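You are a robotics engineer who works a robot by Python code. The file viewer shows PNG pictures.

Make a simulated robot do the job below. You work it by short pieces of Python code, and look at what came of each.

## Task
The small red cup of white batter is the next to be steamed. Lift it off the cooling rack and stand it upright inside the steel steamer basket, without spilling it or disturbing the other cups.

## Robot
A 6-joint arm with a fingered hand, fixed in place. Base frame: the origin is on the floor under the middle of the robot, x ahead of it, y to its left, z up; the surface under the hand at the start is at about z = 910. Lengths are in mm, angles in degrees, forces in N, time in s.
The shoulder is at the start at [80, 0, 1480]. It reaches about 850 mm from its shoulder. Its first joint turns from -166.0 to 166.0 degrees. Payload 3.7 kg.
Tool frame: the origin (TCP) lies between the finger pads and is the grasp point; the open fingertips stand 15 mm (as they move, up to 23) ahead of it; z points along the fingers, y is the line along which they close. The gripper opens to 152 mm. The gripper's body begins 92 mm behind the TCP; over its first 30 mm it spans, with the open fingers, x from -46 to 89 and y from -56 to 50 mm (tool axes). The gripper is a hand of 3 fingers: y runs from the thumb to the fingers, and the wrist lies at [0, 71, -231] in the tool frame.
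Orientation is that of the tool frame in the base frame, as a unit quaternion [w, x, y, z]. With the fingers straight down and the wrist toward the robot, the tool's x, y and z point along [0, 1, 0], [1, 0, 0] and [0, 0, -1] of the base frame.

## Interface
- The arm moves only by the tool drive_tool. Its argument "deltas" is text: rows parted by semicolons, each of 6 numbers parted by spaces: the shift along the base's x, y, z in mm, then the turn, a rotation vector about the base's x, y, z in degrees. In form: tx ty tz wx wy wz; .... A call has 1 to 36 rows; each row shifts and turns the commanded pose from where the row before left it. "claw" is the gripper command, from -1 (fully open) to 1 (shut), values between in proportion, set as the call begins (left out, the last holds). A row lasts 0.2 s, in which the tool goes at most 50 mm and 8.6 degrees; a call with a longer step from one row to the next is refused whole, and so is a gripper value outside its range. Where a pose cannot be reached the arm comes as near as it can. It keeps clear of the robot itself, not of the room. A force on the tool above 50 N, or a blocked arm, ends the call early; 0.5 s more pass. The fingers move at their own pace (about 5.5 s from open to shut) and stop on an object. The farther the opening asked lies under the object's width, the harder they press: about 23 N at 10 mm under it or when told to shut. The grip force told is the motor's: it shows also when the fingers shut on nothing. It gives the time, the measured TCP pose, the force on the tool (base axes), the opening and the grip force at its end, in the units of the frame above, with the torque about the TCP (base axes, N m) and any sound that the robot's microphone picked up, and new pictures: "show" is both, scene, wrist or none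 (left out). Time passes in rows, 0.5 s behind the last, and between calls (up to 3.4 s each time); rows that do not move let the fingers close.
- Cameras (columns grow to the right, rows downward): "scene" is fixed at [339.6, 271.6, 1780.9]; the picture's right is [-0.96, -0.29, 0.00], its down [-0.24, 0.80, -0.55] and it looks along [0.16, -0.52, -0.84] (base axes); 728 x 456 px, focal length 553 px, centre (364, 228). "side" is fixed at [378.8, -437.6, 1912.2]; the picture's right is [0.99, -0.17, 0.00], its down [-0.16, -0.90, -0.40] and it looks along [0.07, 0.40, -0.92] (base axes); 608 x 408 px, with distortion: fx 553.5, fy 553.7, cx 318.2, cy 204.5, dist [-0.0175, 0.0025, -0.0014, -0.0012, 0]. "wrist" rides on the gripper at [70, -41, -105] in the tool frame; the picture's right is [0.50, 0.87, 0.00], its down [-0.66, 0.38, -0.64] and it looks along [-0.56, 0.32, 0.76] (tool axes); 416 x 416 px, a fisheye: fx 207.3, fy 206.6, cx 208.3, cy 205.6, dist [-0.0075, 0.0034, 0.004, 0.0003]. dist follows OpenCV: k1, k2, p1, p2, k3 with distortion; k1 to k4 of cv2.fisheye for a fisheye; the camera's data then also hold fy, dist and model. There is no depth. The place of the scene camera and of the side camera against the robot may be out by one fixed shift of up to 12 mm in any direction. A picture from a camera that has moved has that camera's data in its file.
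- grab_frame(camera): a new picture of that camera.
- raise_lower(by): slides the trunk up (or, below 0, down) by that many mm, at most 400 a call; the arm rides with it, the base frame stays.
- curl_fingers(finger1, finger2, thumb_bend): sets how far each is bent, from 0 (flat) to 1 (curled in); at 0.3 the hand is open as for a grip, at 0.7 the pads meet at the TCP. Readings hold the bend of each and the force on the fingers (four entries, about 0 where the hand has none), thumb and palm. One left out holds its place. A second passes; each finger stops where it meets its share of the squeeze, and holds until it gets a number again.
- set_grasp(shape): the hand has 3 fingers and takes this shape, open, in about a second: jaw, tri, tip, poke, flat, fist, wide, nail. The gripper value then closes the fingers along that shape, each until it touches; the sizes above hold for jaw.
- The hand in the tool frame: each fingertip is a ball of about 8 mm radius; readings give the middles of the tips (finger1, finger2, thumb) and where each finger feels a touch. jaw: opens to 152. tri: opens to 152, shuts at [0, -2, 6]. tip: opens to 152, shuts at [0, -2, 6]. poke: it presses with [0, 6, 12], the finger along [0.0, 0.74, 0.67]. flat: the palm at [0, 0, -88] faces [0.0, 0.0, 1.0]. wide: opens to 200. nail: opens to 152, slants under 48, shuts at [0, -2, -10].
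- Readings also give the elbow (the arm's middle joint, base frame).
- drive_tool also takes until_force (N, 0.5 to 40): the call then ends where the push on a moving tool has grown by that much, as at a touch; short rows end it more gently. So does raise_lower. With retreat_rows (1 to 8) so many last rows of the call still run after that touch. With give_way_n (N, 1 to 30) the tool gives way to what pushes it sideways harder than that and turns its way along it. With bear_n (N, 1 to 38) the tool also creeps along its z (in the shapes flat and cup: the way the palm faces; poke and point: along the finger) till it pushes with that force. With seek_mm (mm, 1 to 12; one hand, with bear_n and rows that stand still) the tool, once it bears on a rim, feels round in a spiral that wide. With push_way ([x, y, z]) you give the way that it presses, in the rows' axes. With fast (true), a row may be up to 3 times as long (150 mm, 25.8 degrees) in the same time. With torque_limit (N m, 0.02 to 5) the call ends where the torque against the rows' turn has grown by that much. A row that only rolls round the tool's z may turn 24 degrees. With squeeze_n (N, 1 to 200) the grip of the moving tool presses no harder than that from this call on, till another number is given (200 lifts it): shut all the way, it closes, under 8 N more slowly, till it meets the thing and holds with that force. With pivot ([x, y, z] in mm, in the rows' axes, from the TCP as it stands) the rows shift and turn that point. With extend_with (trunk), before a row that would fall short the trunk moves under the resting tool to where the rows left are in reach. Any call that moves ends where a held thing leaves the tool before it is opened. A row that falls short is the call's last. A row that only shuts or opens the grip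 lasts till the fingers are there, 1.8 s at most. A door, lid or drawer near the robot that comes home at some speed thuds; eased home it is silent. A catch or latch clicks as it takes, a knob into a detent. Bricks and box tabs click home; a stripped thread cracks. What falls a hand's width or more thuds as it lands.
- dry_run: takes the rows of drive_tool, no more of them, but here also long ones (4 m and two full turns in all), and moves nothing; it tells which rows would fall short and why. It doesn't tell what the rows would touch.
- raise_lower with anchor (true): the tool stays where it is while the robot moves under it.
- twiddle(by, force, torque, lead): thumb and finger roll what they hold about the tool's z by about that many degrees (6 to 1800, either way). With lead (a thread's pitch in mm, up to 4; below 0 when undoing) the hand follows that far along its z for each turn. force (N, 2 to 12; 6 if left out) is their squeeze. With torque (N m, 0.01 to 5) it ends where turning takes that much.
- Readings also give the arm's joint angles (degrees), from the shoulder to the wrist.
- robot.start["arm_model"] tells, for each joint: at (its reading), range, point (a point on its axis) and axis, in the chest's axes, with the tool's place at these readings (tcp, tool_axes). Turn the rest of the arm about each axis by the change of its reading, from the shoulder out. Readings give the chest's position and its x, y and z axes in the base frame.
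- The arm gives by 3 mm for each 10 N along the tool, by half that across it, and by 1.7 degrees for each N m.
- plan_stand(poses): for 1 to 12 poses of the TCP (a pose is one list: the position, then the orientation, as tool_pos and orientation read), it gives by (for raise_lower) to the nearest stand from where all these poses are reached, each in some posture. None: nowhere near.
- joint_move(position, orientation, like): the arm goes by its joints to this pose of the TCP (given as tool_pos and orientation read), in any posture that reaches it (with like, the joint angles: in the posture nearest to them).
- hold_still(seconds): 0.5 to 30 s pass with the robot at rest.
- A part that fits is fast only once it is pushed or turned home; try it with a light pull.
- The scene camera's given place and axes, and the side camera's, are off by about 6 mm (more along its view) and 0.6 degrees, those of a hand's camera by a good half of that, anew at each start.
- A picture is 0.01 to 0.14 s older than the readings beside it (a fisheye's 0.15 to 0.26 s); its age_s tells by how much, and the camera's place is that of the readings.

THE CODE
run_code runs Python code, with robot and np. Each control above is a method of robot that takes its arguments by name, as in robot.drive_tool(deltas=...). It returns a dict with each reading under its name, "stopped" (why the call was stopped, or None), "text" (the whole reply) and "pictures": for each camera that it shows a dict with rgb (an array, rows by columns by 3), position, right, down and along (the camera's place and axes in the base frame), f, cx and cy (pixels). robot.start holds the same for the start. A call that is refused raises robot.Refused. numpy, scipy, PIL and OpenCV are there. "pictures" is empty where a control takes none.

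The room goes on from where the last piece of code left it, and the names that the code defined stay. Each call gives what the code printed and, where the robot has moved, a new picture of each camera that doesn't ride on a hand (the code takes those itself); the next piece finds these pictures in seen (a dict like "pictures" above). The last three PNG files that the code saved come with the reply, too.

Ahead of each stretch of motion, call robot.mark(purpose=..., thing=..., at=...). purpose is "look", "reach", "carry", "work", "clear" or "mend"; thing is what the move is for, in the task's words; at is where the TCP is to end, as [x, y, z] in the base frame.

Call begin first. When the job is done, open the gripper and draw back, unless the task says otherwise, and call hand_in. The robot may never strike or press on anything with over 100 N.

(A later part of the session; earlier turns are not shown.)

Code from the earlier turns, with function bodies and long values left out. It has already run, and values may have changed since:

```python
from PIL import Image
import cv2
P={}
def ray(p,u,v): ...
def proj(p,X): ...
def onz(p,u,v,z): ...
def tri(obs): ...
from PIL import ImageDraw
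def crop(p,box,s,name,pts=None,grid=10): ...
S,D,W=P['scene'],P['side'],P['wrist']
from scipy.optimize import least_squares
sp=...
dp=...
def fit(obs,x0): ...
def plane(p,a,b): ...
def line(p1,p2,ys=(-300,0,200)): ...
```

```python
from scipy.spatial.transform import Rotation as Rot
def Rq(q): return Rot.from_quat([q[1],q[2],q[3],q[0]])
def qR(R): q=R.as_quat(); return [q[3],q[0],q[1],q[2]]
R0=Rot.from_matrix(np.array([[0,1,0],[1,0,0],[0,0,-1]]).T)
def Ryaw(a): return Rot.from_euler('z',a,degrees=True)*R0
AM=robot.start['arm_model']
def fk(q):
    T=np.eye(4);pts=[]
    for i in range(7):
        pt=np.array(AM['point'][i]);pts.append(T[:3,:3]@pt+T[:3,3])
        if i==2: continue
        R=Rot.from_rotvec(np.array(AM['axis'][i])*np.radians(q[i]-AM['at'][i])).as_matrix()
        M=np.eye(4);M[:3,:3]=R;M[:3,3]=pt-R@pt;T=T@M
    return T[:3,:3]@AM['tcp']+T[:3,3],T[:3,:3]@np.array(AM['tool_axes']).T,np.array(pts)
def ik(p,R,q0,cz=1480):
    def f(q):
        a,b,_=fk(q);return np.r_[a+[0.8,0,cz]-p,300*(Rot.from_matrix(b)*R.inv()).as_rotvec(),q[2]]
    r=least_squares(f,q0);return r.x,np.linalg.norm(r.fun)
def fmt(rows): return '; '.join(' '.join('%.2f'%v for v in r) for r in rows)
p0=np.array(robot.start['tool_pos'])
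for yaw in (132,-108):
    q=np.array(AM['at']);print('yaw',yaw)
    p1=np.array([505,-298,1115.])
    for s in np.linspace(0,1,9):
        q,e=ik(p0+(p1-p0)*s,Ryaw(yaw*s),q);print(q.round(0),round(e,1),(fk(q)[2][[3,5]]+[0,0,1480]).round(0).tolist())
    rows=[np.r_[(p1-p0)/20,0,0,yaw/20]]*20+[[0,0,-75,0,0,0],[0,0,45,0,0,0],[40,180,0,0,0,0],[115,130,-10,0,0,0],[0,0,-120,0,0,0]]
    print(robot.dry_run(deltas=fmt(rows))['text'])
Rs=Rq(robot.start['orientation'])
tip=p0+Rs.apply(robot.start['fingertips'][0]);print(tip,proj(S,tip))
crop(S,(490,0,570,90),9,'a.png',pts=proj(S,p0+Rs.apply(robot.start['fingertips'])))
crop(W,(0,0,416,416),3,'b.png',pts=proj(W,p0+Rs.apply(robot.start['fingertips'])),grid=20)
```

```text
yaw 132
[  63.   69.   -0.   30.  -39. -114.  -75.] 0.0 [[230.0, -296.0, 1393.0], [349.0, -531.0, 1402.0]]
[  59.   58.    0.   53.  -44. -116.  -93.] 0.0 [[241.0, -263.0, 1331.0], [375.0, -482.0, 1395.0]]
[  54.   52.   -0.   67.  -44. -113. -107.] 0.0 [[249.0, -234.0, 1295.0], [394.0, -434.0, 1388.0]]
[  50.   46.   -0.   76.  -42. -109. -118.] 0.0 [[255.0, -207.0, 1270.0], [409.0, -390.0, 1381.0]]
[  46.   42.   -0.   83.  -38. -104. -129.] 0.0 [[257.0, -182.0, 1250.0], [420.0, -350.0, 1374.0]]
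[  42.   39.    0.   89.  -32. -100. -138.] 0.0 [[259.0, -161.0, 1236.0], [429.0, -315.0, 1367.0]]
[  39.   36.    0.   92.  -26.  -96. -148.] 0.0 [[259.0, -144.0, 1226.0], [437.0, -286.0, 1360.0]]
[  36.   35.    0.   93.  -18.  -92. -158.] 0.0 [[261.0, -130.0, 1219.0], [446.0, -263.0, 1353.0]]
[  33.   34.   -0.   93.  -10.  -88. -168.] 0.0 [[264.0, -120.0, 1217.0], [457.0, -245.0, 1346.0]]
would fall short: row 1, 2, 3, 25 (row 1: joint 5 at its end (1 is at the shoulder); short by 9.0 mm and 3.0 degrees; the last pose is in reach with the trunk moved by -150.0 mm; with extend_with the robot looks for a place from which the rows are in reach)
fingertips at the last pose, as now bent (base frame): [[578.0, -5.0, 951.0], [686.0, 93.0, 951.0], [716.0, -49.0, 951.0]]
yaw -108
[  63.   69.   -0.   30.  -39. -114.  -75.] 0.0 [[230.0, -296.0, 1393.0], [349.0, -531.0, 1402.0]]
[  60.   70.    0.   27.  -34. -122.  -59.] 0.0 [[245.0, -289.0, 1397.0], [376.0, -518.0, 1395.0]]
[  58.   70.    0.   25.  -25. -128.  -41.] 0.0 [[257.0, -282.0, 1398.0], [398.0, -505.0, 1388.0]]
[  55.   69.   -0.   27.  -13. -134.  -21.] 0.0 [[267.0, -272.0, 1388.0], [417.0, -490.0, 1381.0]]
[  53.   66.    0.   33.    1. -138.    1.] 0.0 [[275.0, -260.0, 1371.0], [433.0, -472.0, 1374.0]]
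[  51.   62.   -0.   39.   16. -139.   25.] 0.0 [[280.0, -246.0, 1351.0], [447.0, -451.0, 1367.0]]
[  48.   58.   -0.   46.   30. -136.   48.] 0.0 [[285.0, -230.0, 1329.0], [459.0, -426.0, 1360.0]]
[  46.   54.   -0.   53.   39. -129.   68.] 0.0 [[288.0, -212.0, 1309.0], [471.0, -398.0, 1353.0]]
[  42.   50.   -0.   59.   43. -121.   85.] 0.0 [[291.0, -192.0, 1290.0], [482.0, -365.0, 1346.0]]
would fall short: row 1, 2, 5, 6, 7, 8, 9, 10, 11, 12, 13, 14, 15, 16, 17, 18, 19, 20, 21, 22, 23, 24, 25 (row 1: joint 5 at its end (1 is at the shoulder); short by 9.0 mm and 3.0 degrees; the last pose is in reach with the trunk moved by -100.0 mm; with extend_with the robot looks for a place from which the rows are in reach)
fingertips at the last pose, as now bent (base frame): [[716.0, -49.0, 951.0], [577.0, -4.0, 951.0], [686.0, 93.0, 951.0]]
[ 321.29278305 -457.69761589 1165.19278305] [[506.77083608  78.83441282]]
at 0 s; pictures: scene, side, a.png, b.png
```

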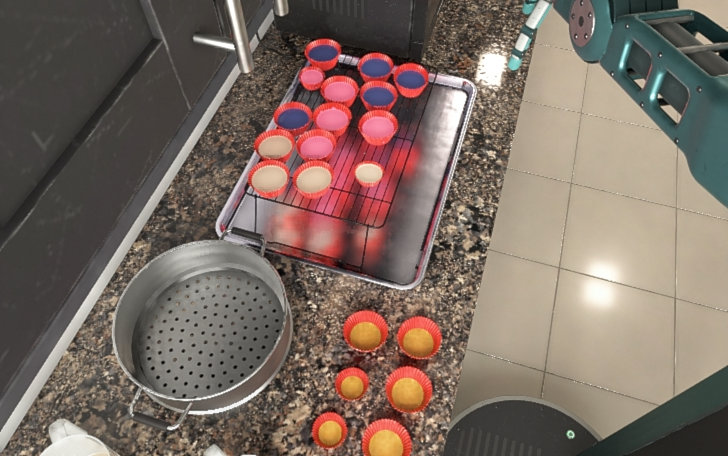

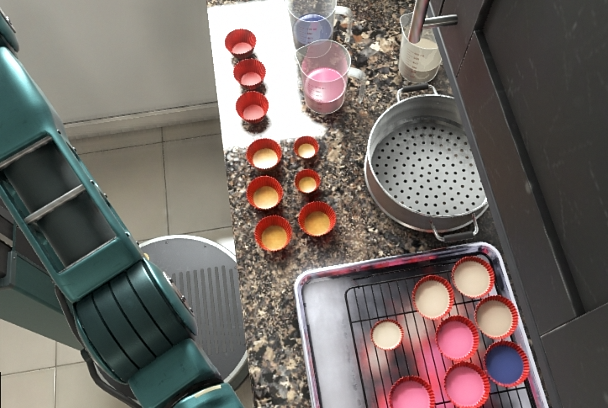

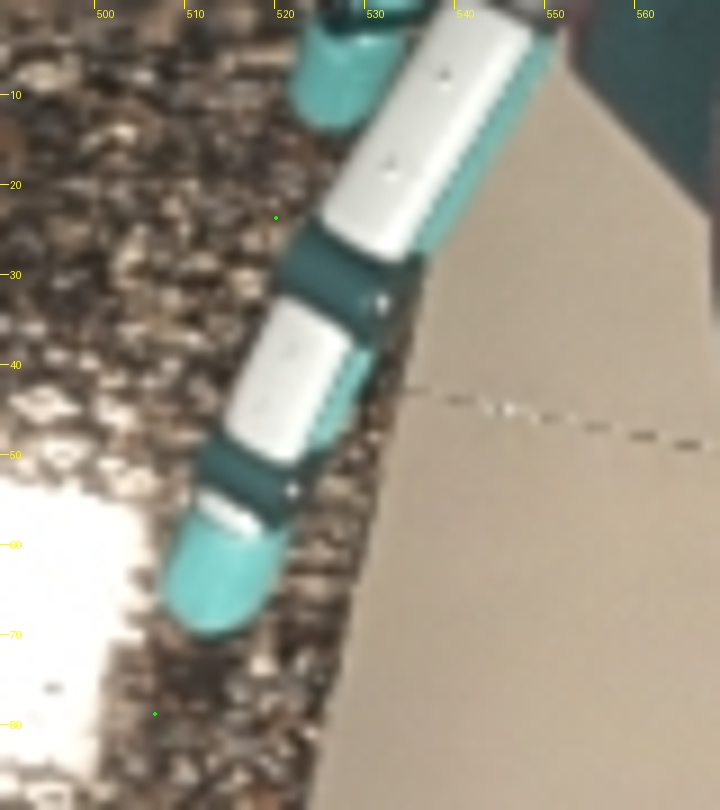

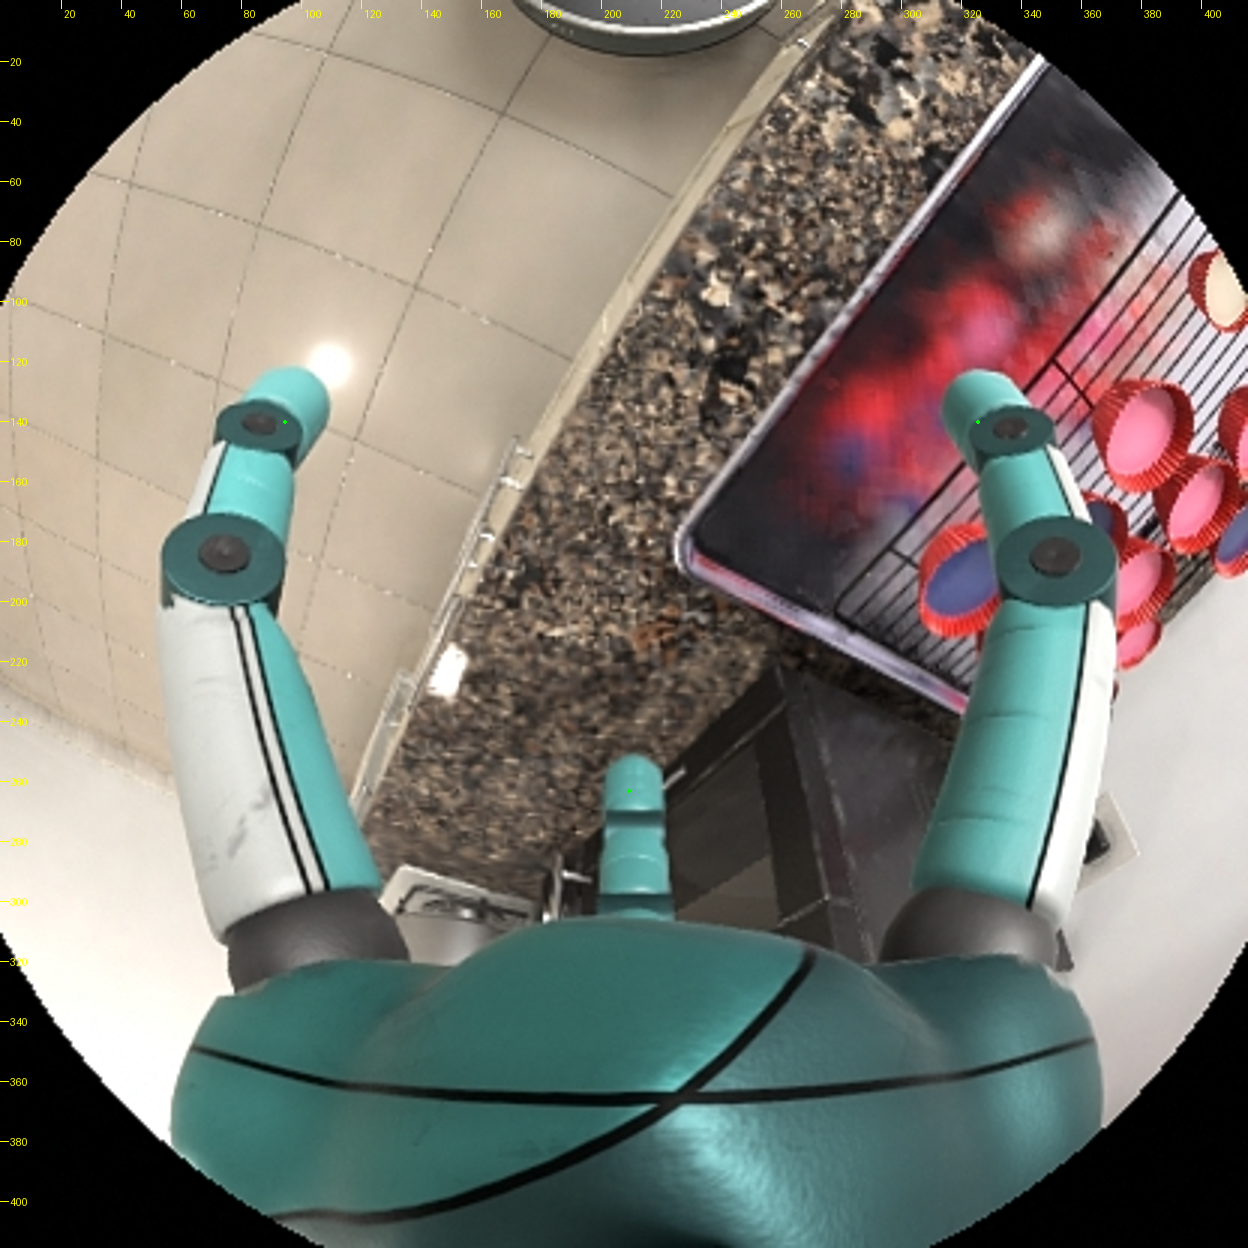

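```python
def adj(p,x,shift=np.zeros(3)):
    # x: camera-frame shift (3) and turn (3, deg)
    q=dict(p);B=np.stack([p['right'],p['down'],p['along']],1)
    q['position']=p['position']+B@x[:3]+shift
    B2=B@Rot.from_rotvec(np.radians(x[3:])).as_matrix()
    q['right'],q['down'],q['along']=B2.T
    return q
def blob(p,u,v,tol=28,r=25):
    im=cv2.GaussianBlur(p['rgb'],(3,3),0).astype(float)
    g=im[...,1]/(im[...,0]+1)
    m=(g>0.7).astype(np.uint8)
    n,l=cv2.connectedComponents(m);ys,xs=np.nonzero(l==l[int(v),int(u)]);return xs.mean().round(1),ys.mean().round(1),len(xs)
print(blob(S,368,173),blob(D,386,335),blob(S,313,178),blob(D,433,298),blob(S,269,178),blob(D,473,277))
cams={'S':('S',S),'D':('D',D),'W0':('W',W)}
T0=p0+Rs.apply(robot.start['fingertips'])
known=[('S',T0[0],513,63.7),('S',T0[1],526.3,9),('W0',T0[0],325.5,134.5),('W0',T0[1],210.5,259.5),('W0',T0[2],97,133.7)]
feats={'cb1':[('S',390.5,202.5),('D',350.5,322.3)],
'leg':[('S',367.7,225),('D',358.2,286.5)],
'cb2':[('S',412.3,140.8),('W0',350.6,119)],
'cup':[('S',368.5,173.3),('D',386.6,335),('W0',408,95.5)],
'p2':[('S',378.3,125),('D',411.5,397.5),('W0',382,144.5)],
'st':[('S',213,333.8),('D',428.8,172.5)],
'h1':[('S',246,233),('D',458,236)],'h2':[('S',150,421),('D',414.5,87.5)],
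'y1':[('S',352,386),('D',307.5,184.5)],'y2':[('S',418,343),('D',274,237)],
'w1':[('S',313,177),('D',433,297)],'p1':[('S',316,144),('D',457,338)]}
def BA(verbose=True):
    names=list(feats)
    X0=np.concatenate([tri([(cams[c][1],u,v) for c,u,v in feats[n]])[0] for n in names])
    def C(x):
        par={'S':x[0:6],'D':x[6:12],'W':x[12:18]}
        return {k:adj(p,par[t],x[18:21]*(t!='W')) for k,(t,p) in cams.items()}
    sig=np.r_[[4,4,6,.5,.5,.5]*2,2,2,3,.3,.3,.3,7,7,7]
    def f(x):
        c=C(x);r=list(x[:21]/sig)
        for k,X,u,v in known: r+=list((proj(c[k],X)[0]-[u,v])/1.0)
        for i,n in enumerate(names):
            for k,u,v in feats[n]: r+=list((proj(c[k],x[21+3*i:24+3*i])[0]-[u,v])/0.7)
        return np.array(r)
    r=least_squares(f,np.r_[np.zeros(21),X0])
    sd=np.sqrt(np.diag(np.linalg.inv(r.jac.T@r.jac)))
    pts={n:r.x[21+3*i:24+3*i] for i,n in enumerate(names)}
    if verbose:
        print('cam',r.x[:21].round(1),'cost',r.cost,'max',np.abs(r.fun[21:]).max())
        for i,n in enumerate(names): print(n,pts[n].round(1),sd[21+3*i:24+3*i].round(1))
    return r.x[:21],C(r.x),pts
par,CC,pts=BA()
```

```text
(np.float64(368.4), np.float64(172.7), 395) (np.float64(294.0), np.float64(195.7), 223707) (np.float64(313.5), np.float64(179.1), 661) (np.float64(294.0), np.float64(195.7), 223707) (np.float64(269.0), np.float64(178.1), 691) (np.float64(469.4), np.float64(286.1), 1368)
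cam [-0.6  2.9  1.7 -0.7 -0.4 -0.1 -0.3  0.2 -0.5  0.  -0.1  0.3 -0.9  3.7
 -0.4 -0.1 -0.1 -0.  -1.   5.6 -6.4] cost 7.566786605182512 max 0.8281927577590004
cb1 [ 460.5 -255.6  997. ] [2.1 2.3 3.4]
leg [ 484.5 -199.2  998.9] [2.3 2.6 3.5]
cb2 [ 460.9 -400.7  998.4] [2.  1.6 2.8]
cup [ 510.5 -289.1 1018.9] [2.2 1.9 2.7]
p2 [ 524.1 -390.1 1029.9] [2.3 1.6 2.6]
st [680.7  26.7 915.9] [4.5 4.2 5.4]
h1 [ 680.6 -135.3  979.6] [3.9 3.1 4.1]
h2 [682.2 188.5 980.2] [5.  5.4 5.8]
y1 [436.4  42.  918.8] [2.9 4.2 5.2]
y2 [355.8 -55.8 918.6] [2.4 3.5 4.8]
w1 [ 595.9 -245.5 1029.5] [2.9 2.4 3.3]
p1 [ 616.1 -315.9 1029.8] [3.  2.2 3.3]
at 0 s; pictures: none, as the robot has not moved
```

```python
def ease(n,k=3):
    v=np.minimum(np.minimum(np.arange(1,n+1),np.arange(n,0,-1))/k,1.);return np.r_[0,np.cumsum(v)/v.sum()]
def rows_of(ps,Rs_):
    return [np.r_[ps[i+1]-ps[i],np.degrees((Rs_[i+1]*Rs_[i].inv()).as_rotvec())] for i in range(len(ps)-1)]
YAW=126
hov=np.array([510.5,-289,1088.])
s=ease(20,3)
ctrl=np.array([335,-345,1118.])
ps=[(1-t)**2*p0+2*t*(1-t)*ctrl+t*t*hov for t in s]
Rr=[Rs]+[Ryaw(YAW*t) for t in s[1:]]
q=np.array(AM['at'])
for p,R in zip(ps,Rr):
    q,e=ik(p,R,q);print(p.round(0),q.round(1))
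rows1=rows_of(ps,Rr)
print(np.max([np.linalg.norm(r[:3]) for r in rows1]),np.max([np.linalg.norm(r[3:]) for r in rows1]))
print(robot.dry_run(deltas=fmt(rows1+[[0,0,-65,0,0,0],[0,0,50,0,0,0],[40,180,0,0,0,17],[105,136,-10,0,0,22],[0,0,-125,0,0,0]]))['text'])
for p,y in [([510,-289,1023],126),([550,-109,1073],143),([655,27,1063],165),([655,27,938],165),([645,27,938],170)]:
    q,e=ik(np.array(p),Ryaw(y),q);print(p,q.round(1),round(e,1),(fk(q)[2][[3,5]]+[0,0,1480]).round(0).tolist())
```

```text
[ 279. -531. 1171.] [  63.1   68.9    0.    31.2  -39.2 -114.7  -75.5]
[ 282. -524. 1169.] [  62.5   65.7    0.    38.1  -40.6 -116.6  -79.5]
[ 286. -511. 1165.] [  61.3   60.5    0.    48.8  -42.8 -118.5  -86.4]
[ 293. -491. 1160.] [  59.4   54.8   -0.    60.   -44.9 -119.3  -94.6]
[ 301. -473. 1154.] [  57.4   50.3    0.    68.4  -45.9 -118.9 -101.5]
[ 310. -455. 1149.] [  55.3   46.6   -0.    75.2  -46.2 -117.9 -107.3]
[ 320. -438. 1143.] [  53.3   43.3    0.    80.8  -45.9 -116.5 -112.4]
[ 330. -421. 1138.] [  51.1   40.5    0.    85.5  -45.  -114.9 -117. ]
[ 341. -406. 1133.] [  49.    38.1    0.    89.3  -43.8 -113.2 -121.1]
[ 353. -391. 1128.] [  46.9   35.9   -0.    92.3  -42.2 -111.2 -124.9]
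[ 365. -378. 1124.] [  44.9   34.1   -0.    94.7  -40.4 -109.1 -128.4]
[ 378. -364. 1119.] [  42.8   32.6    0.    96.5  -38.2 -106.9 -131.7]
[ 392. -352. 1115.] [  40.9   31.5   -0.    97.7  -35.9 -104.5 -134.9]
[ 407. -341. 1111.] [  39.1   30.6    0.    98.3  -33.4 -102.  -138.2]
[ 422. -330. 1106.] [  37.3   30.    -0.    98.3  -30.7  -99.4 -141.4]
[ 438. -320. 1102.] [  35.8   29.8    0.    97.8  -27.9  -96.6 -144.8]
[ 455. -311. 1099.] [  34.3   29.8    0.    96.7  -24.8  -93.7 -148.3]
[ 473. -303. 1095.] [  33.    30.3   -0.    95.   -21.6  -90.7 -152.1]
[ 491. -296. 1091.] [  31.9   31.     0.    92.7  -18.2  -87.6 -156.1]
[ 504. -291. 1089.] [  31.2   31.8   -0.    90.8  -15.9  -85.5 -158.9]
[ 510. -289. 1088.] [  30.9   32.2   -0.    89.7  -14.7  -84.5 -160.4]
21.546535475920198 7.000000000000016
would fall short: row 1, 2, 3, 4, 5, 6, 7, 8, 9, 10, 11 (row 1: joint 5 at its end (1 is at the shoulder); short by 6.0 mm and 1.0 degrees; another posture of the arm reaches the last pose; with extend_with the robot looks for a place from which the rows are in reach)
fingertips at the last pose, as now bent (base frame): [[595.0, -33.0, 934.0], [633.0, 108.0, 934.0], [736.0, 5.0, 934.0]]
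[510, -289, 1023] [  30.9   28.5    0.    81.4  -15.3  -72.9 -157.3] 0.0 [[246.0, -99.0, 1197.0], [468.0, -232.0, 1254.0]]
[550, -109, 1073] [   9.2   25.9    0.    97.6  -17.5  -87.1 -157.1] 0.0 [[258.0, -29.0, 1188.0], [493.0, -66.0, 1304.0]]
[655, 27, 1063] [  -5.1   40.6    0.    67.9  -13.5  -70.8 -159.8] 0.0 [[328.0, 22.0, 1244.0], [586.0, 45.0, 1294.0]]
[655, 27, 938] [  -5.1   42.9   -0.    35.8  -19.2  -42.2 -149.9] 0.0 [[337.0, 23.0, 1254.0], [586.0, 45.0, 1169.0]]
[645, 27, 938] [  -4.5   38.7    0.    44.2  -13.3  -44.6 -159.3] 0.0 [[320.0, 19.0, 1236.0], [575.0, 39.0, 1169.0]]
at 0 s; pictures: scene, side
```

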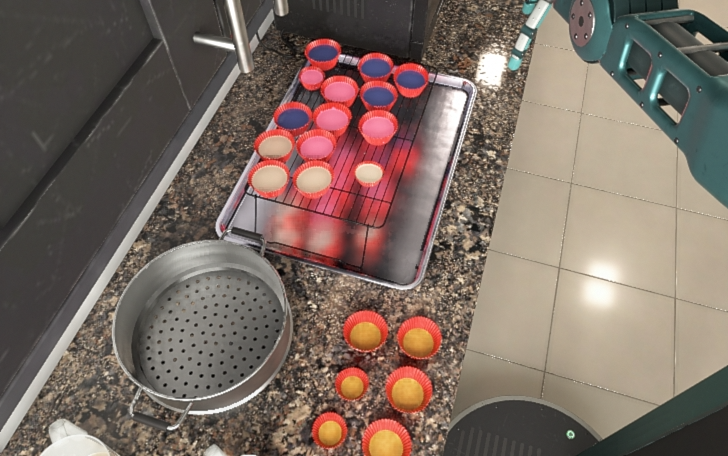

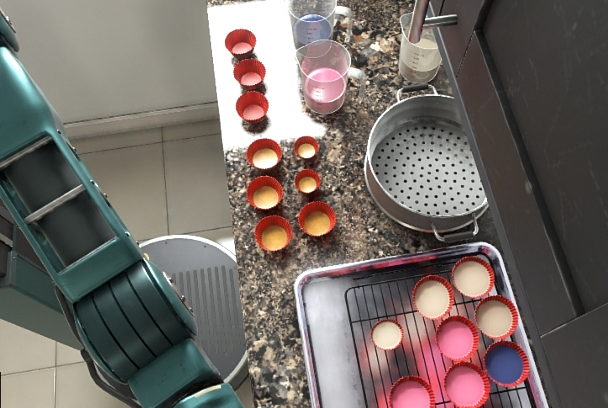

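```python
qa,_=ik(p0,Rs,np.array(AM['at']));qb,_=ik(hov,Ryaw(YAW),np.array([31,32,0,90,-15,-85,-160.]))
s=ease(20,3);ps=[];Rr=[]
for t in s:
    a,b,_=fk(qa+(qb-qa)*t);ps.append(a+[0.8,0,1480]);Rr.append(Rot.from_matrix(b));print(ps[-1].round(0),round(np.degrees(np.arccos(min(1,-b[2,2]))),1))
rows1=rows_of(ps,Rr)
print(np.max([np.linalg.norm(r[:3]) for r in rows1]),np.max([np.linalg.norm(r[3:]) for r in rows1]))
print(robot.dry_run(deltas=fmt(rows1+[[0,0,-65,0,0,0],[0,0,50,0,0,0],[40,180,0,0,0,17],[105,136,-10,0,0,22],[0,0,-125,0,0,0]]))['text'])
```

```text
[ 279. -531. 1171.] 0.1
[ 287. -528. 1168.] 0.7
[ 303. -522. 1163.] 2.3
[ 324. -511. 1155.] 4.5
[ 345. -500. 1147.] 6.3
[ 364. -487. 1140.] 8.0
[ 382. -474. 1134.] 9.3
[ 398. -460. 1128.] 10.3
[ 413. -445. 1122.] 11.1
[ 427. -431. 1116.] 11.5
[ 439. -416. 1111.] 11.6
[ 450. -401. 1107.] 11.5
[ 461. -386. 1103.] 11.0
[ 470. -372. 1099.] 10.3
[ 478. -357. 1096.] 9.3
[ 486. -343. 1093.] 7.9
[ 493. -329. 1091.] 6.3
[ 499. -316. 1089.] 4.5
[ 505. -302. 1088.] 2.4
[ 509. -293. 1088.] 0.8
[ 511. -289. 1088.] 0.0
25.56027285449642 7.1912026345642746
every row is in reach
fingertips at the last pose, as now bent (base frame): [[595.0, -32.0, 934.0], [633.0, 109.0, 934.0], [736.0, 5.0, 933.0]]
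at 0 s; pictures: scene, side
```

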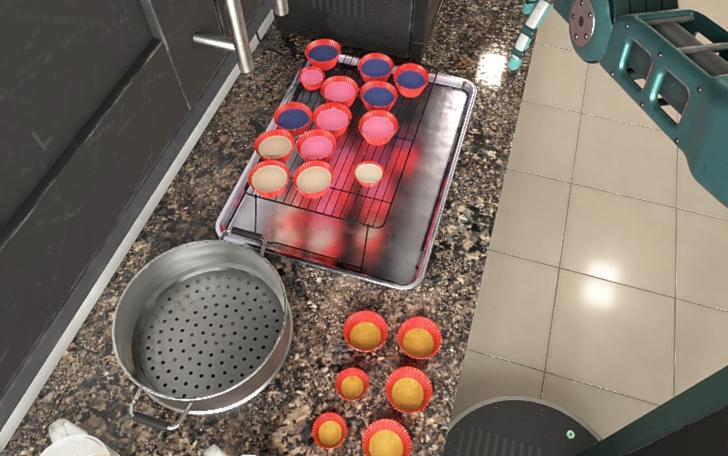

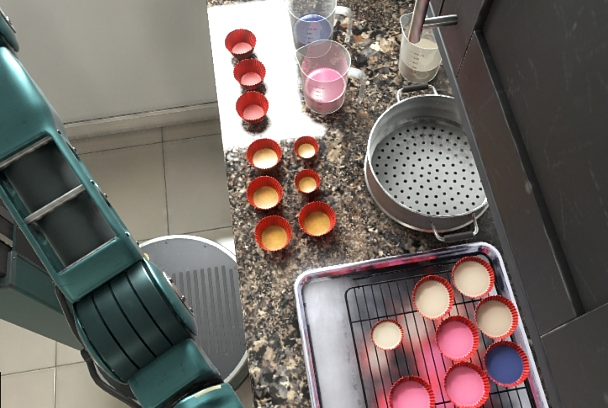

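```python
robot.mark(purpose='reach',thing='small red cup of white batter',at=[510.5,-289,1024])
r1=robot.drive_tool(deltas=fmt(rows1),claw=0.0)
print(r1['text'])
def grab():
    o={}
    for c in ['scene','side','wrist']:
        r=robot.grab_frame(camera=c);o[c]=r['pictures'][c]
    return o,r
G1,g1=grab();print(g1['text'])
W1=G1['wrist'];W1c=adj(W1,par[12:18])
def circ(c,r,n=24): return np.array([[c[0]+r*np.cos(a),c[1]+r*np.sin(a),c[2]] for a in np.linspace(0,2*np.pi,n,endpoint=False)])
T1=np.array(r1['tool_pos'])+Rq(r1['orientation']).apply(r1['fingertips'])
crop(W1,(0,0,416,416),3,'a.png',pts=proj(W1c,np.r_[T1,circ([510.5,-289.1,1023],25)]),grid=20)
crop(W1,(140,90,280,230),8,'b.png',pts=proj(W1c,np.r_[T1,circ([510.5,-289.1,1023],25)]))
```

```text
time: 4.4
tool_pos: [511.8, -288.6, 1090.4]
orientation: [-0.001, -0.31, 0.951, 0.0]
ft_force: [-0.3, 0.7, 1.0]
ft_torque: [-0.01, 0.0, 0.02]
finger_gap: 75.0
grasp_force: 0.0
shape: jaw
bend: [0.5, 0.5, 0.5]
finger forces: [0.0, 0.1, 0.0, 0.0, 0.0, 0.1]
fingertips: [[39.3, 22.8, 6.4], [-40.9, 23.5, 5.1], [0.1, -46.0, 6.1]]
joint angles: [30.8, 32.5, 0.0, 89.6, -14.8, -84.8, -160.5]
elbow: [263.5, -107.9, 1208.3]
joints allow a turn about the tool's z of: [80.0, -10.0]
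trunk travel left (down, up): [-840.0, 0.0]
chest position: [0.9, 0.2, 1479.9]
chest axes: [[1.0, 0.0, -0.0001], [0.0, 1.0, 0.0], [0.0001, 0.0, 1.0]]
taken
at 4 s; pictures: scene, side, a.png, b.png
```

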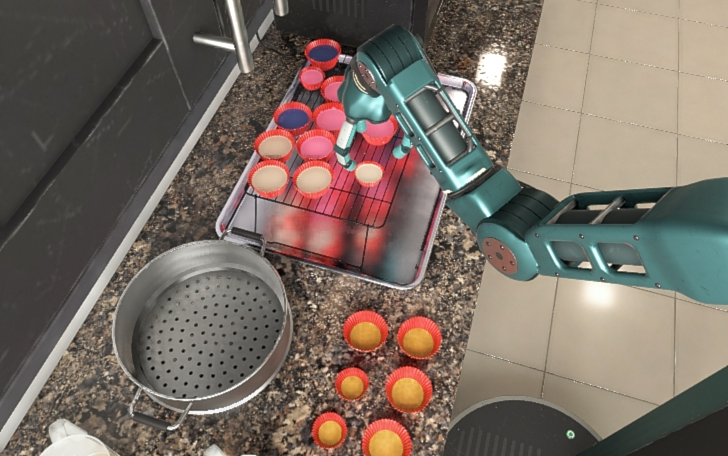

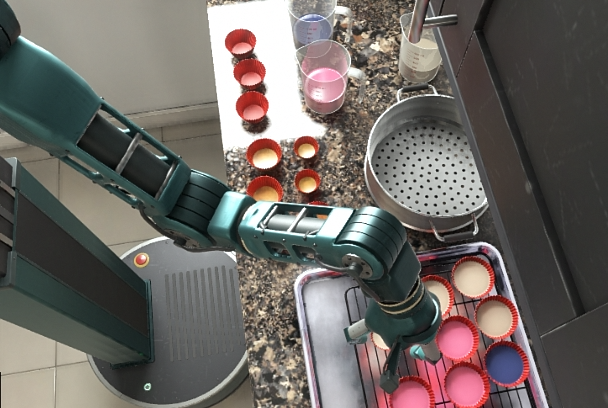

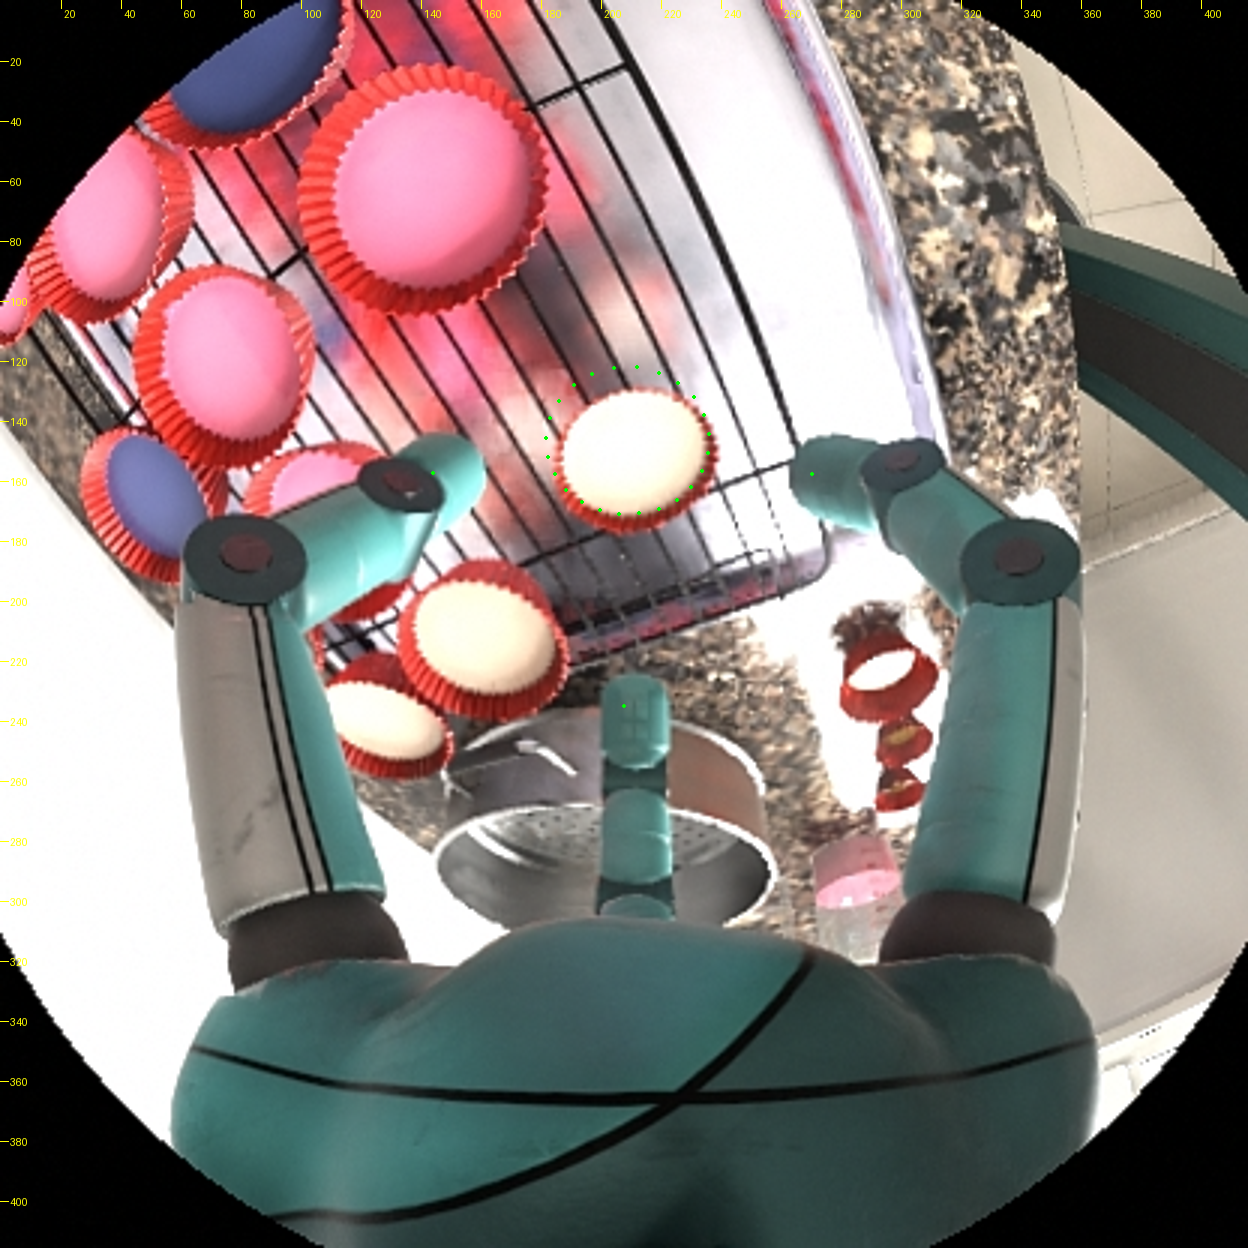

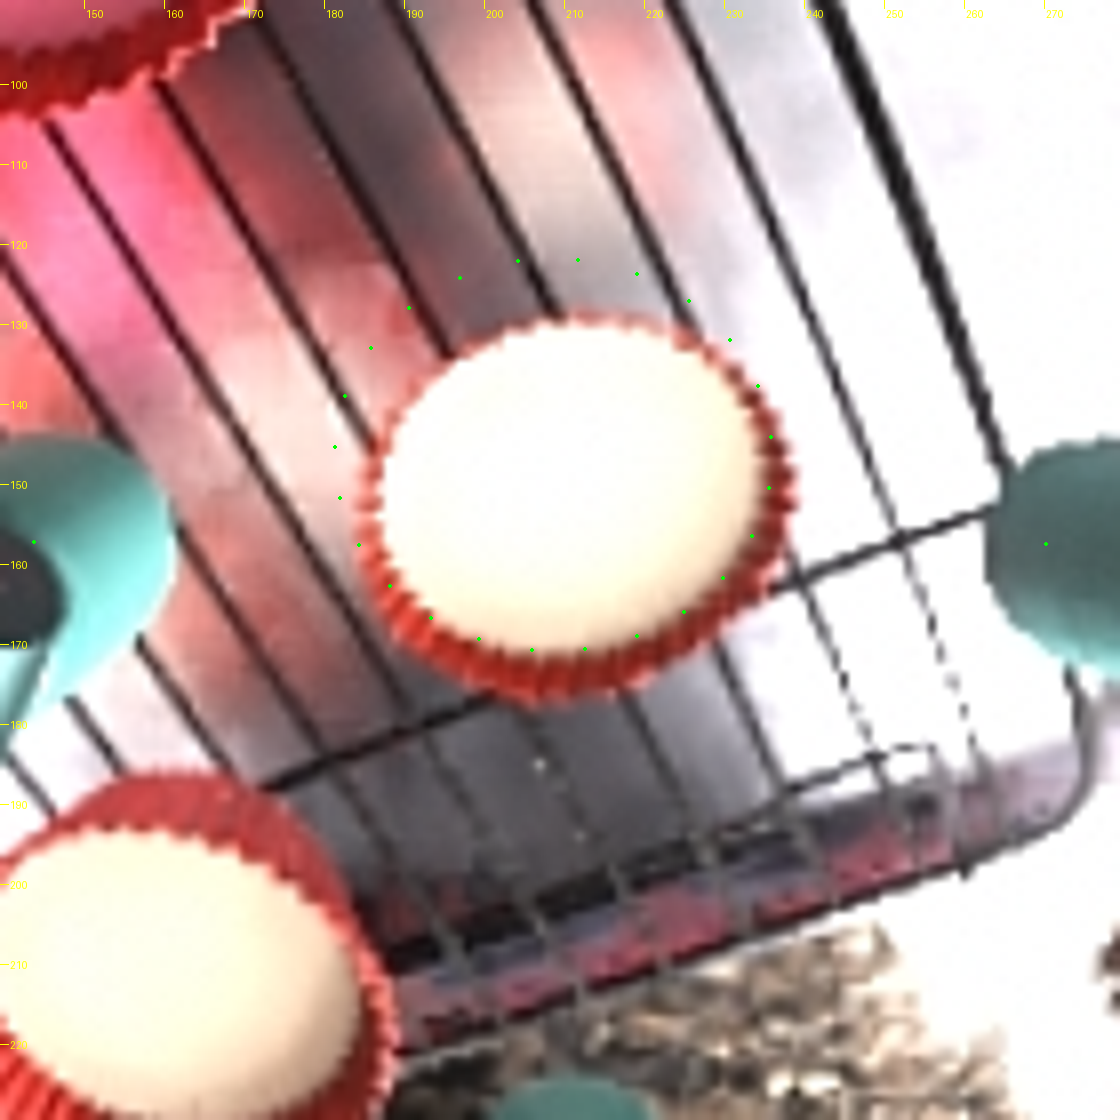

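```python
for w,r in [(W,robot.start),(W1,r1)]:
    R=Rq(r['orientation']);print(R.inv().apply(w['position']-r['tool_pos']).round(1),R.inv().apply(np.array([w['right'],w['along']])).round(3))
print({k:v for k,v in g1.items() if k!='pictures'})
crop(G1['scene'],(320,100,430,200),9,'a.png',pts=proj(CC['S'],T1))
crop(G1['side'],(335,300,455,408),8,'b.png',pts=proj(CC['D'],T1))
crop(W1,(90,0,230,110),8,'c.png',pts=proj(W1c,[pts['cb2'],pts['p2']]))
```

```text
[  70.8  -42.4 -106.6] [[ 0.499  0.867 -0.002]
 [-0.557  0.322  0.766]]
[  71.7  -39.5 -104.6] [[ 0.499  0.866  0.   ]
 [-0.559  0.322  0.765]]
{'stopped': None, 'text': 'taken', 'taken': ''}
at 4 s; pictures: a.png, b.png, c.png
```

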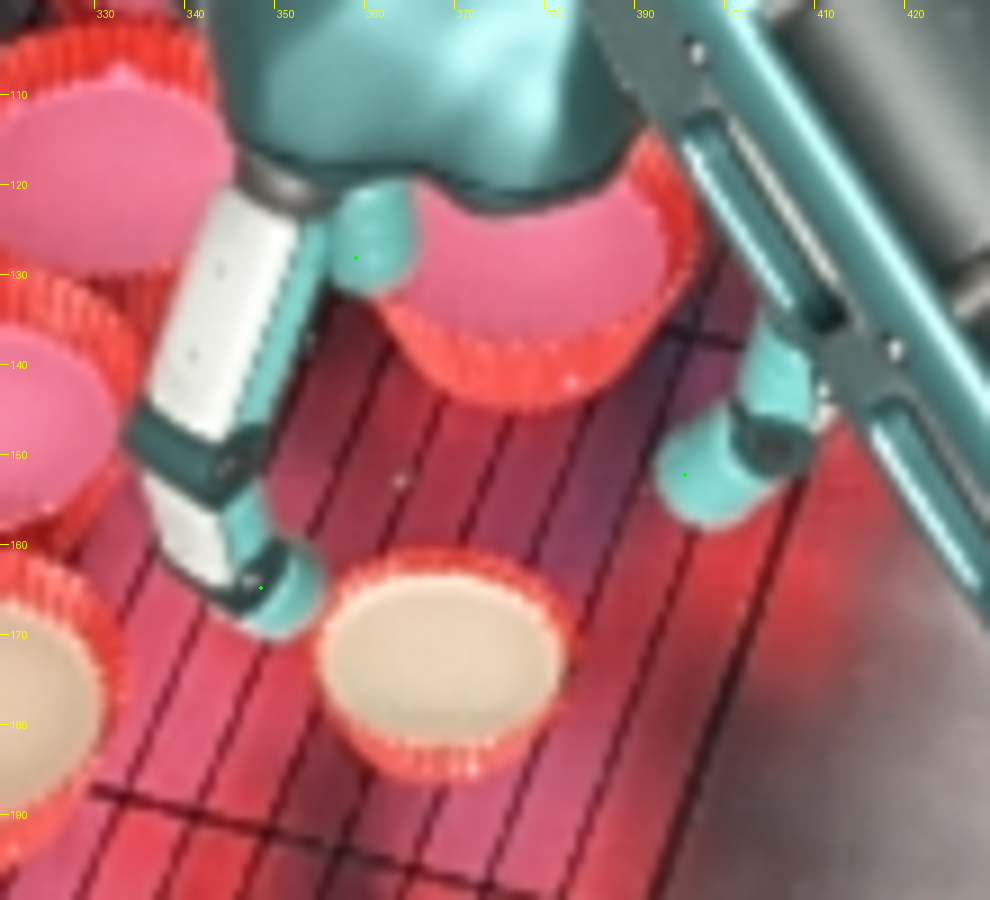

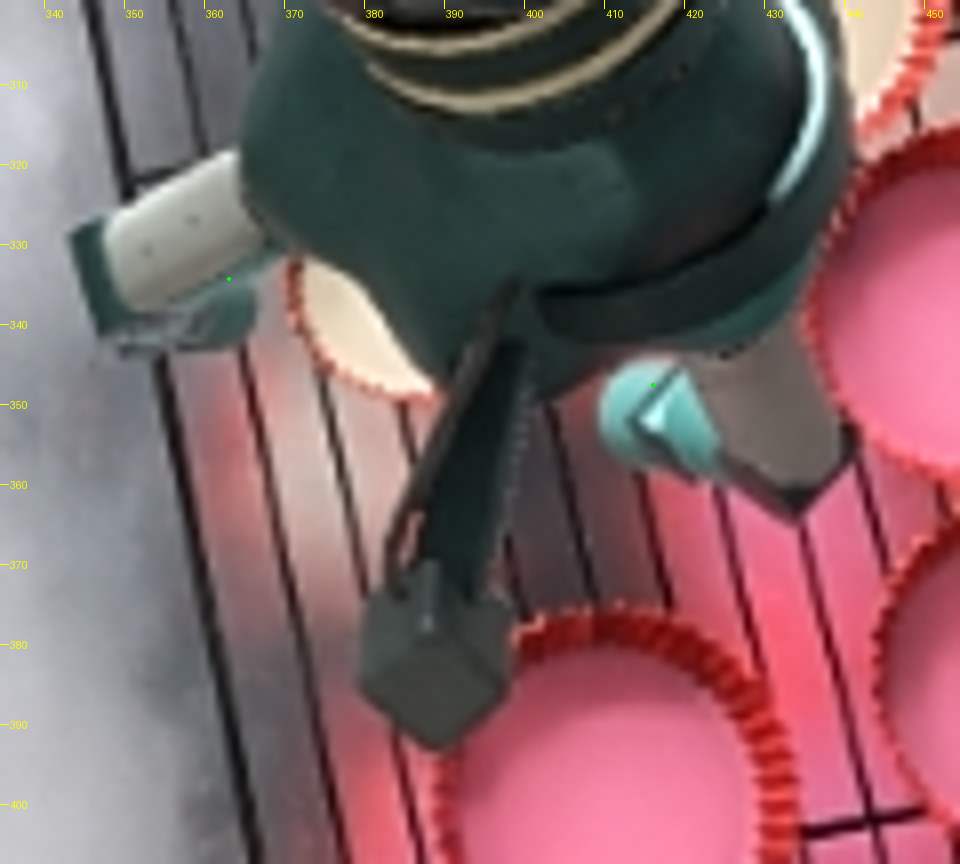

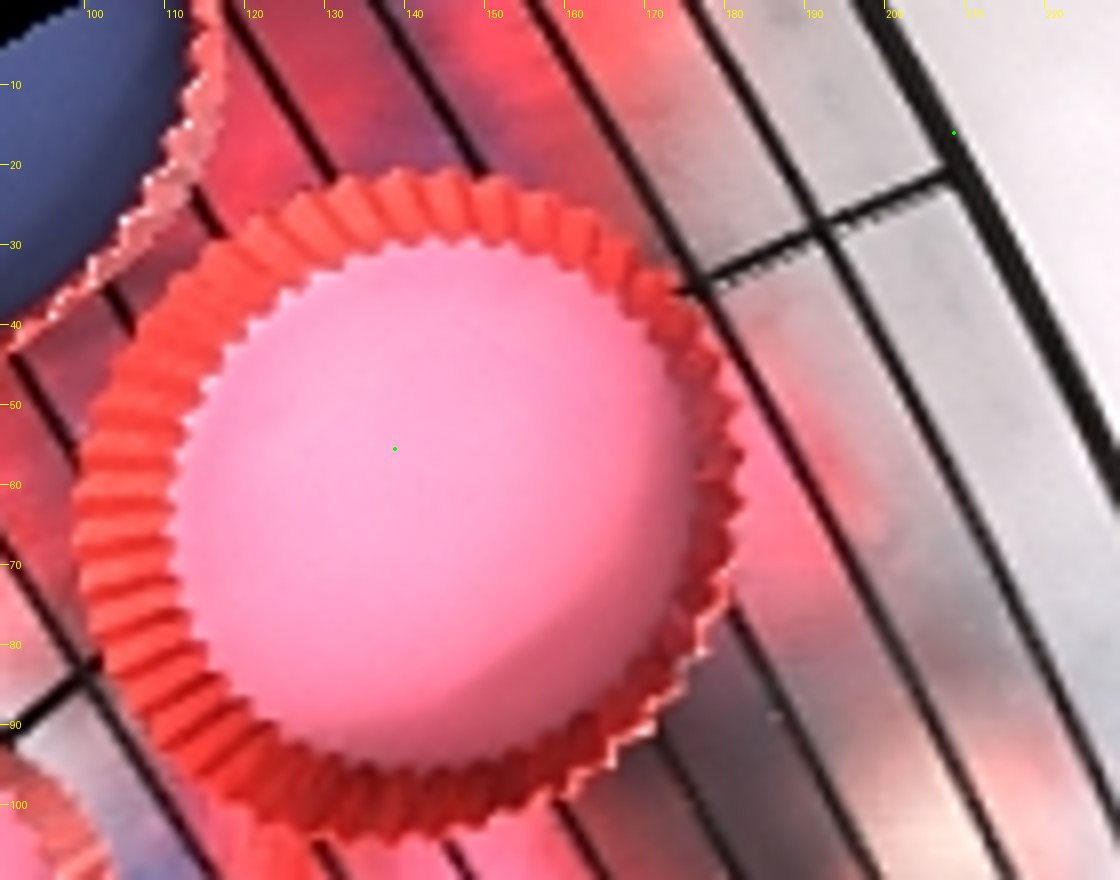

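```python
Bn=np.array([[0.5,0.866,0],[0,0,0],[-0.558,0.322,0.765]]);Bn[1]=np.cross(Bn[2],Bn[0]);Rn=Rot.from_matrix(Bn.T)
def toolof(w):
    R=Rot.from_matrix(np.stack([w['right'],w['down'],w['along']],1))*Rn.inv();return w['position']-R.apply([70.3,-40.6,-105]),R
ta,Ra=toolof(W);tb,Rb=toolof(W1);print(ta,tb)
T0=ta+Ra.apply(robot.start['fingertips']);T1=tb+Rb.apply(r1['fingertips'])
cams['W1']=('W',W1)
known=[('S',T0[0],513,63.7),('S',T0[1],526.6,8.8),('W0',T0[0],326,134.5),('W0',T0[1],211,259.5),('W0',T0[2],97,133.7),
('S',T1[0],398,152.5),('S',T1[1],349.8,165),('S',T1[2],360.5,127.2),('D',T1[0],360.3,337),('D',T1[2],415.5,351),
('W1',T1[0],275.3,156.8),('W1',T1[1],211.5,234.5),('W1',T1[2],148.5,156.3)]
feats['cb2']=[('S',412.3,140.8),('W0',350.6,119),('W1',209.3,21)]
feats['cb2a']=[('S',404.3,138.8),('W0',355.9,124.8),('W1',192.2,28.1)]
feats['cb2b']=[('S',396.4,137.2),('W0',360.3,130.6),('W1',176.8,35.1)]
feats['cb1a']=[('S',381.4,200.1),('D',360.4,320.5),('W1',252,157)]
feats['cb1b']=[('S',373.5,198),('D',369,319),('W1',239.5,162)]
feats['cb1g']=[('S',333.3,188.2),('D',412.6,311.4),('W1',180,184.8)]
feats['leg']=[('S',367.7,225),('D',358.2,286.5),('W1',260,198)]
feats['cup']=[('S',368.5,173.3),('D',386.6,335),('W1',210.7,149.8)]
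feats['p2']=[('S',378.3,127),('W1',143.8,63)]
feats['w1']=[('S',313.5,179.3),('D',433.3,298.5),('W1',161,212)]
feats['p1']=[('S',316,144),('D',457,338)]
par,CC,pts=BA()
rimW=[(184.5,153),(187,141),(196,133.5),(212,128.7),(226,131.5),(235,140),(238.7,150),(236,162),(226,172),(209,177.5),(195,174),(186.5,164)]
rimD=[(370.4,334),(374.5,323.5),(387,318.4),(398,323),(403,333),(399,344.5),(387,349.7),(375,345.5)]
rimS=[(353.5,171),(368,160.5),(383.3,171),(368,182.5),(358,163.5),(379,163.7)]
print(fit([(CC['W1'],*a) for a in rimW]+[(CC['D'],*a) for a in rimD]+[(CC['S'],*a) for a in rimS]+[(CC['W0'],401.5,98),(CC['W0'],409,110),(CC['W0'],404,107),(CC['W0'],402.5,89)],[510,-289,1020,25]))
print('steamer',fit([(CC['S'],*a) for a in sp]+[(CC['D'],*a) for a in dp]+[(CC['W1'],*a) for a in [(145,287),(160,273),(190,267.5),(235,272),(258,291),(250,305)]],[660,0,1000,120]))
```

```text
[ 277.62391325 -530.29651442 1172.58451893] [ 510.04589906 -288.49886887 1090.04121534]
cam [ 0.3  4.1 -2.3 -0.6 -0.5 -0.2  0.8  1.1  0.6  0.2 -0.1  0.  -2.   4.2
 -2.5  0.2 -0.2  0.2 -2.5  8.3 -6.3] cost 21.24682529119011 max 1.9777555351381744
cb1 [ 460.9 -251.9  998.5] [1.  1.1 2.4]
leg [ 484.5 -195.3 1000.5] [0.8 1.1 1.6]
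cb2 [ 462.  -399.3  996.7] [0.6 0.7 1.9]
cup [ 511.4 -286.1 1018.7] [0.7 0.8 1.7]
p2 [ 524.3 -385.3 1029.2] [0.9 0.9 2.7]
st [680.4  31.8 917.2] [2.1 2.3 3.7]
h1 [ 680.6 -130.5  981.5] [1.7 1.7 2.8]
h2 [681.5 194.  980.9] [2.5 2.8 4.1]
y1 [435.8  46.  918.7] [1.5 2.1 3.5]
y2 [355.4 -52.3 918.6] [1.4 1.8 3.2]
w1 [ 595.8 -241.6 1023.4] [1.1 1.  1.5]
p1 [ 616.5 -311.4 1032.2] [1.4 1.2 2.4]
cb2a [ 478.3 -399.1  997.1] [0.7 0.8 2. ]
cb2b [ 493.5 -399.1  997.2] [0.7 0.8 2.1]
cb1a [ 477.1 -252.1  998.4] [0.7 0.9 1.7]
cb1b [ 491.7 -252.   999. ] [0.7 0.9 1.7]
cb1g [ 565.4 -251.8  998.8] [1.  0.9 1.7]
(array([ 511.2, -285. , 1025.1,   25.4]), array([-0.4,  0.2, -1. , -0.7,  0.1, -0. ,  0.1, -0.4, -0.9,  1. ,  2. ,
        0.7,  0.8, -0.3, -0.9, -0.2,  0.1, -0.8, -0.7,  1.3,  0.5, -0.8,
        0.2, -1.8,  0.2, -0.1,  0.3, -0.1,  0.2,  1.4]))
steamer (array([679.2,  32.5, 999.8, 129.3]), array([ 0.1,  4.6, -0.2,  1.6,  1.8,  0.3, -1.1, -1.7, -1.5, -0.6,  0.5,
       -0.6, -1.2, -1.7, -2.1, -1.4, -0.1,  0.1, -0.5,  0.6, -1.8, -1.6,
       -1.8, -0.6,  0.2, -1.1, -4.1, -4.6,  1.1,  3.9,  6. ,  2.9,  4.2]))
at 4 s; pictures: none, as the robot has not moved
```

```python
robot.mark(purpose='reach',thing='small red cup of white batter',at=[511.3,-285.5,1019.5])
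d=np.array([0.9,3.0,-70.3]);s=ease(7,2)
r2=robot.drive_tool(deltas=fmt([np.r_[d*(s[i+1]-s[i]),0,0,0] for i in range(7)]))
print(r2['text'])
G2,_=grab();W2=G2['wrist'];W2c=adj(W2,par[12:18]);t2,R2=toolof(W2);print(t2)
T2=t2+R2.apply(r2['fingertips']);print(T2)
M=np.r_[T2,circ([511.3,-285.5,1024],25),circ([511.3,-285.5,999.5],17)]
crop(W2,(110,120,310,280),6,'a.png',pts=proj(W2c,M))
crop(G2['scene'],(320,130,430,230),9,'b.png',pts=proj(CC['S'],M))
```

```text
time: 6.2
tool_pos: [510.4, -285.7, 1018.7]
orientation: [0.0, -0.309, 0.951, 0.001]
ft_force: [-0.3, -0.9, 0.2]
ft_torque: [0.0, 0.01, 0.03]
finger_gap: 75.0
grasp_force: 0.1
shape: jaw
bend: [0.5, 0.5, 0.5]
finger forces: [0.1, 0.1, 0.1, 0.1, 0.0, 0.0]
fingertips: [[39.3, 22.8, 6.4], [-40.9, 23.5, 5.1], [0.1, -46.0, 6.1]]
joint angles: [30.5, 28.4, 0.0, 81.0, -15.6, -72.6, -156.7]
elbow: [248.1, -97.6, 1194.2]
joints allow a turn about the tool's z of: [100.0, -10.0]
trunk travel left (down, up): [-840.0, 0.0]
chest position: [0.9, -0.0, 1479.9]
chest axes: [[1.0, 0.0, -0.0001], [0.0, 1.0, 0.0001], [0.0001, -0.0001, 1.0]]
[ 509.09047512 -286.47412014 1018.90387909]
[[ 463.86494929 -291.00816711 1012.62819336]
 [ 528.45808708 -243.46281554 1013.80551824]
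 [ 535.93760595 -323.80603025 1012.67651582]]
at 6 s; pictures: scene, side, a.png, b.png
```

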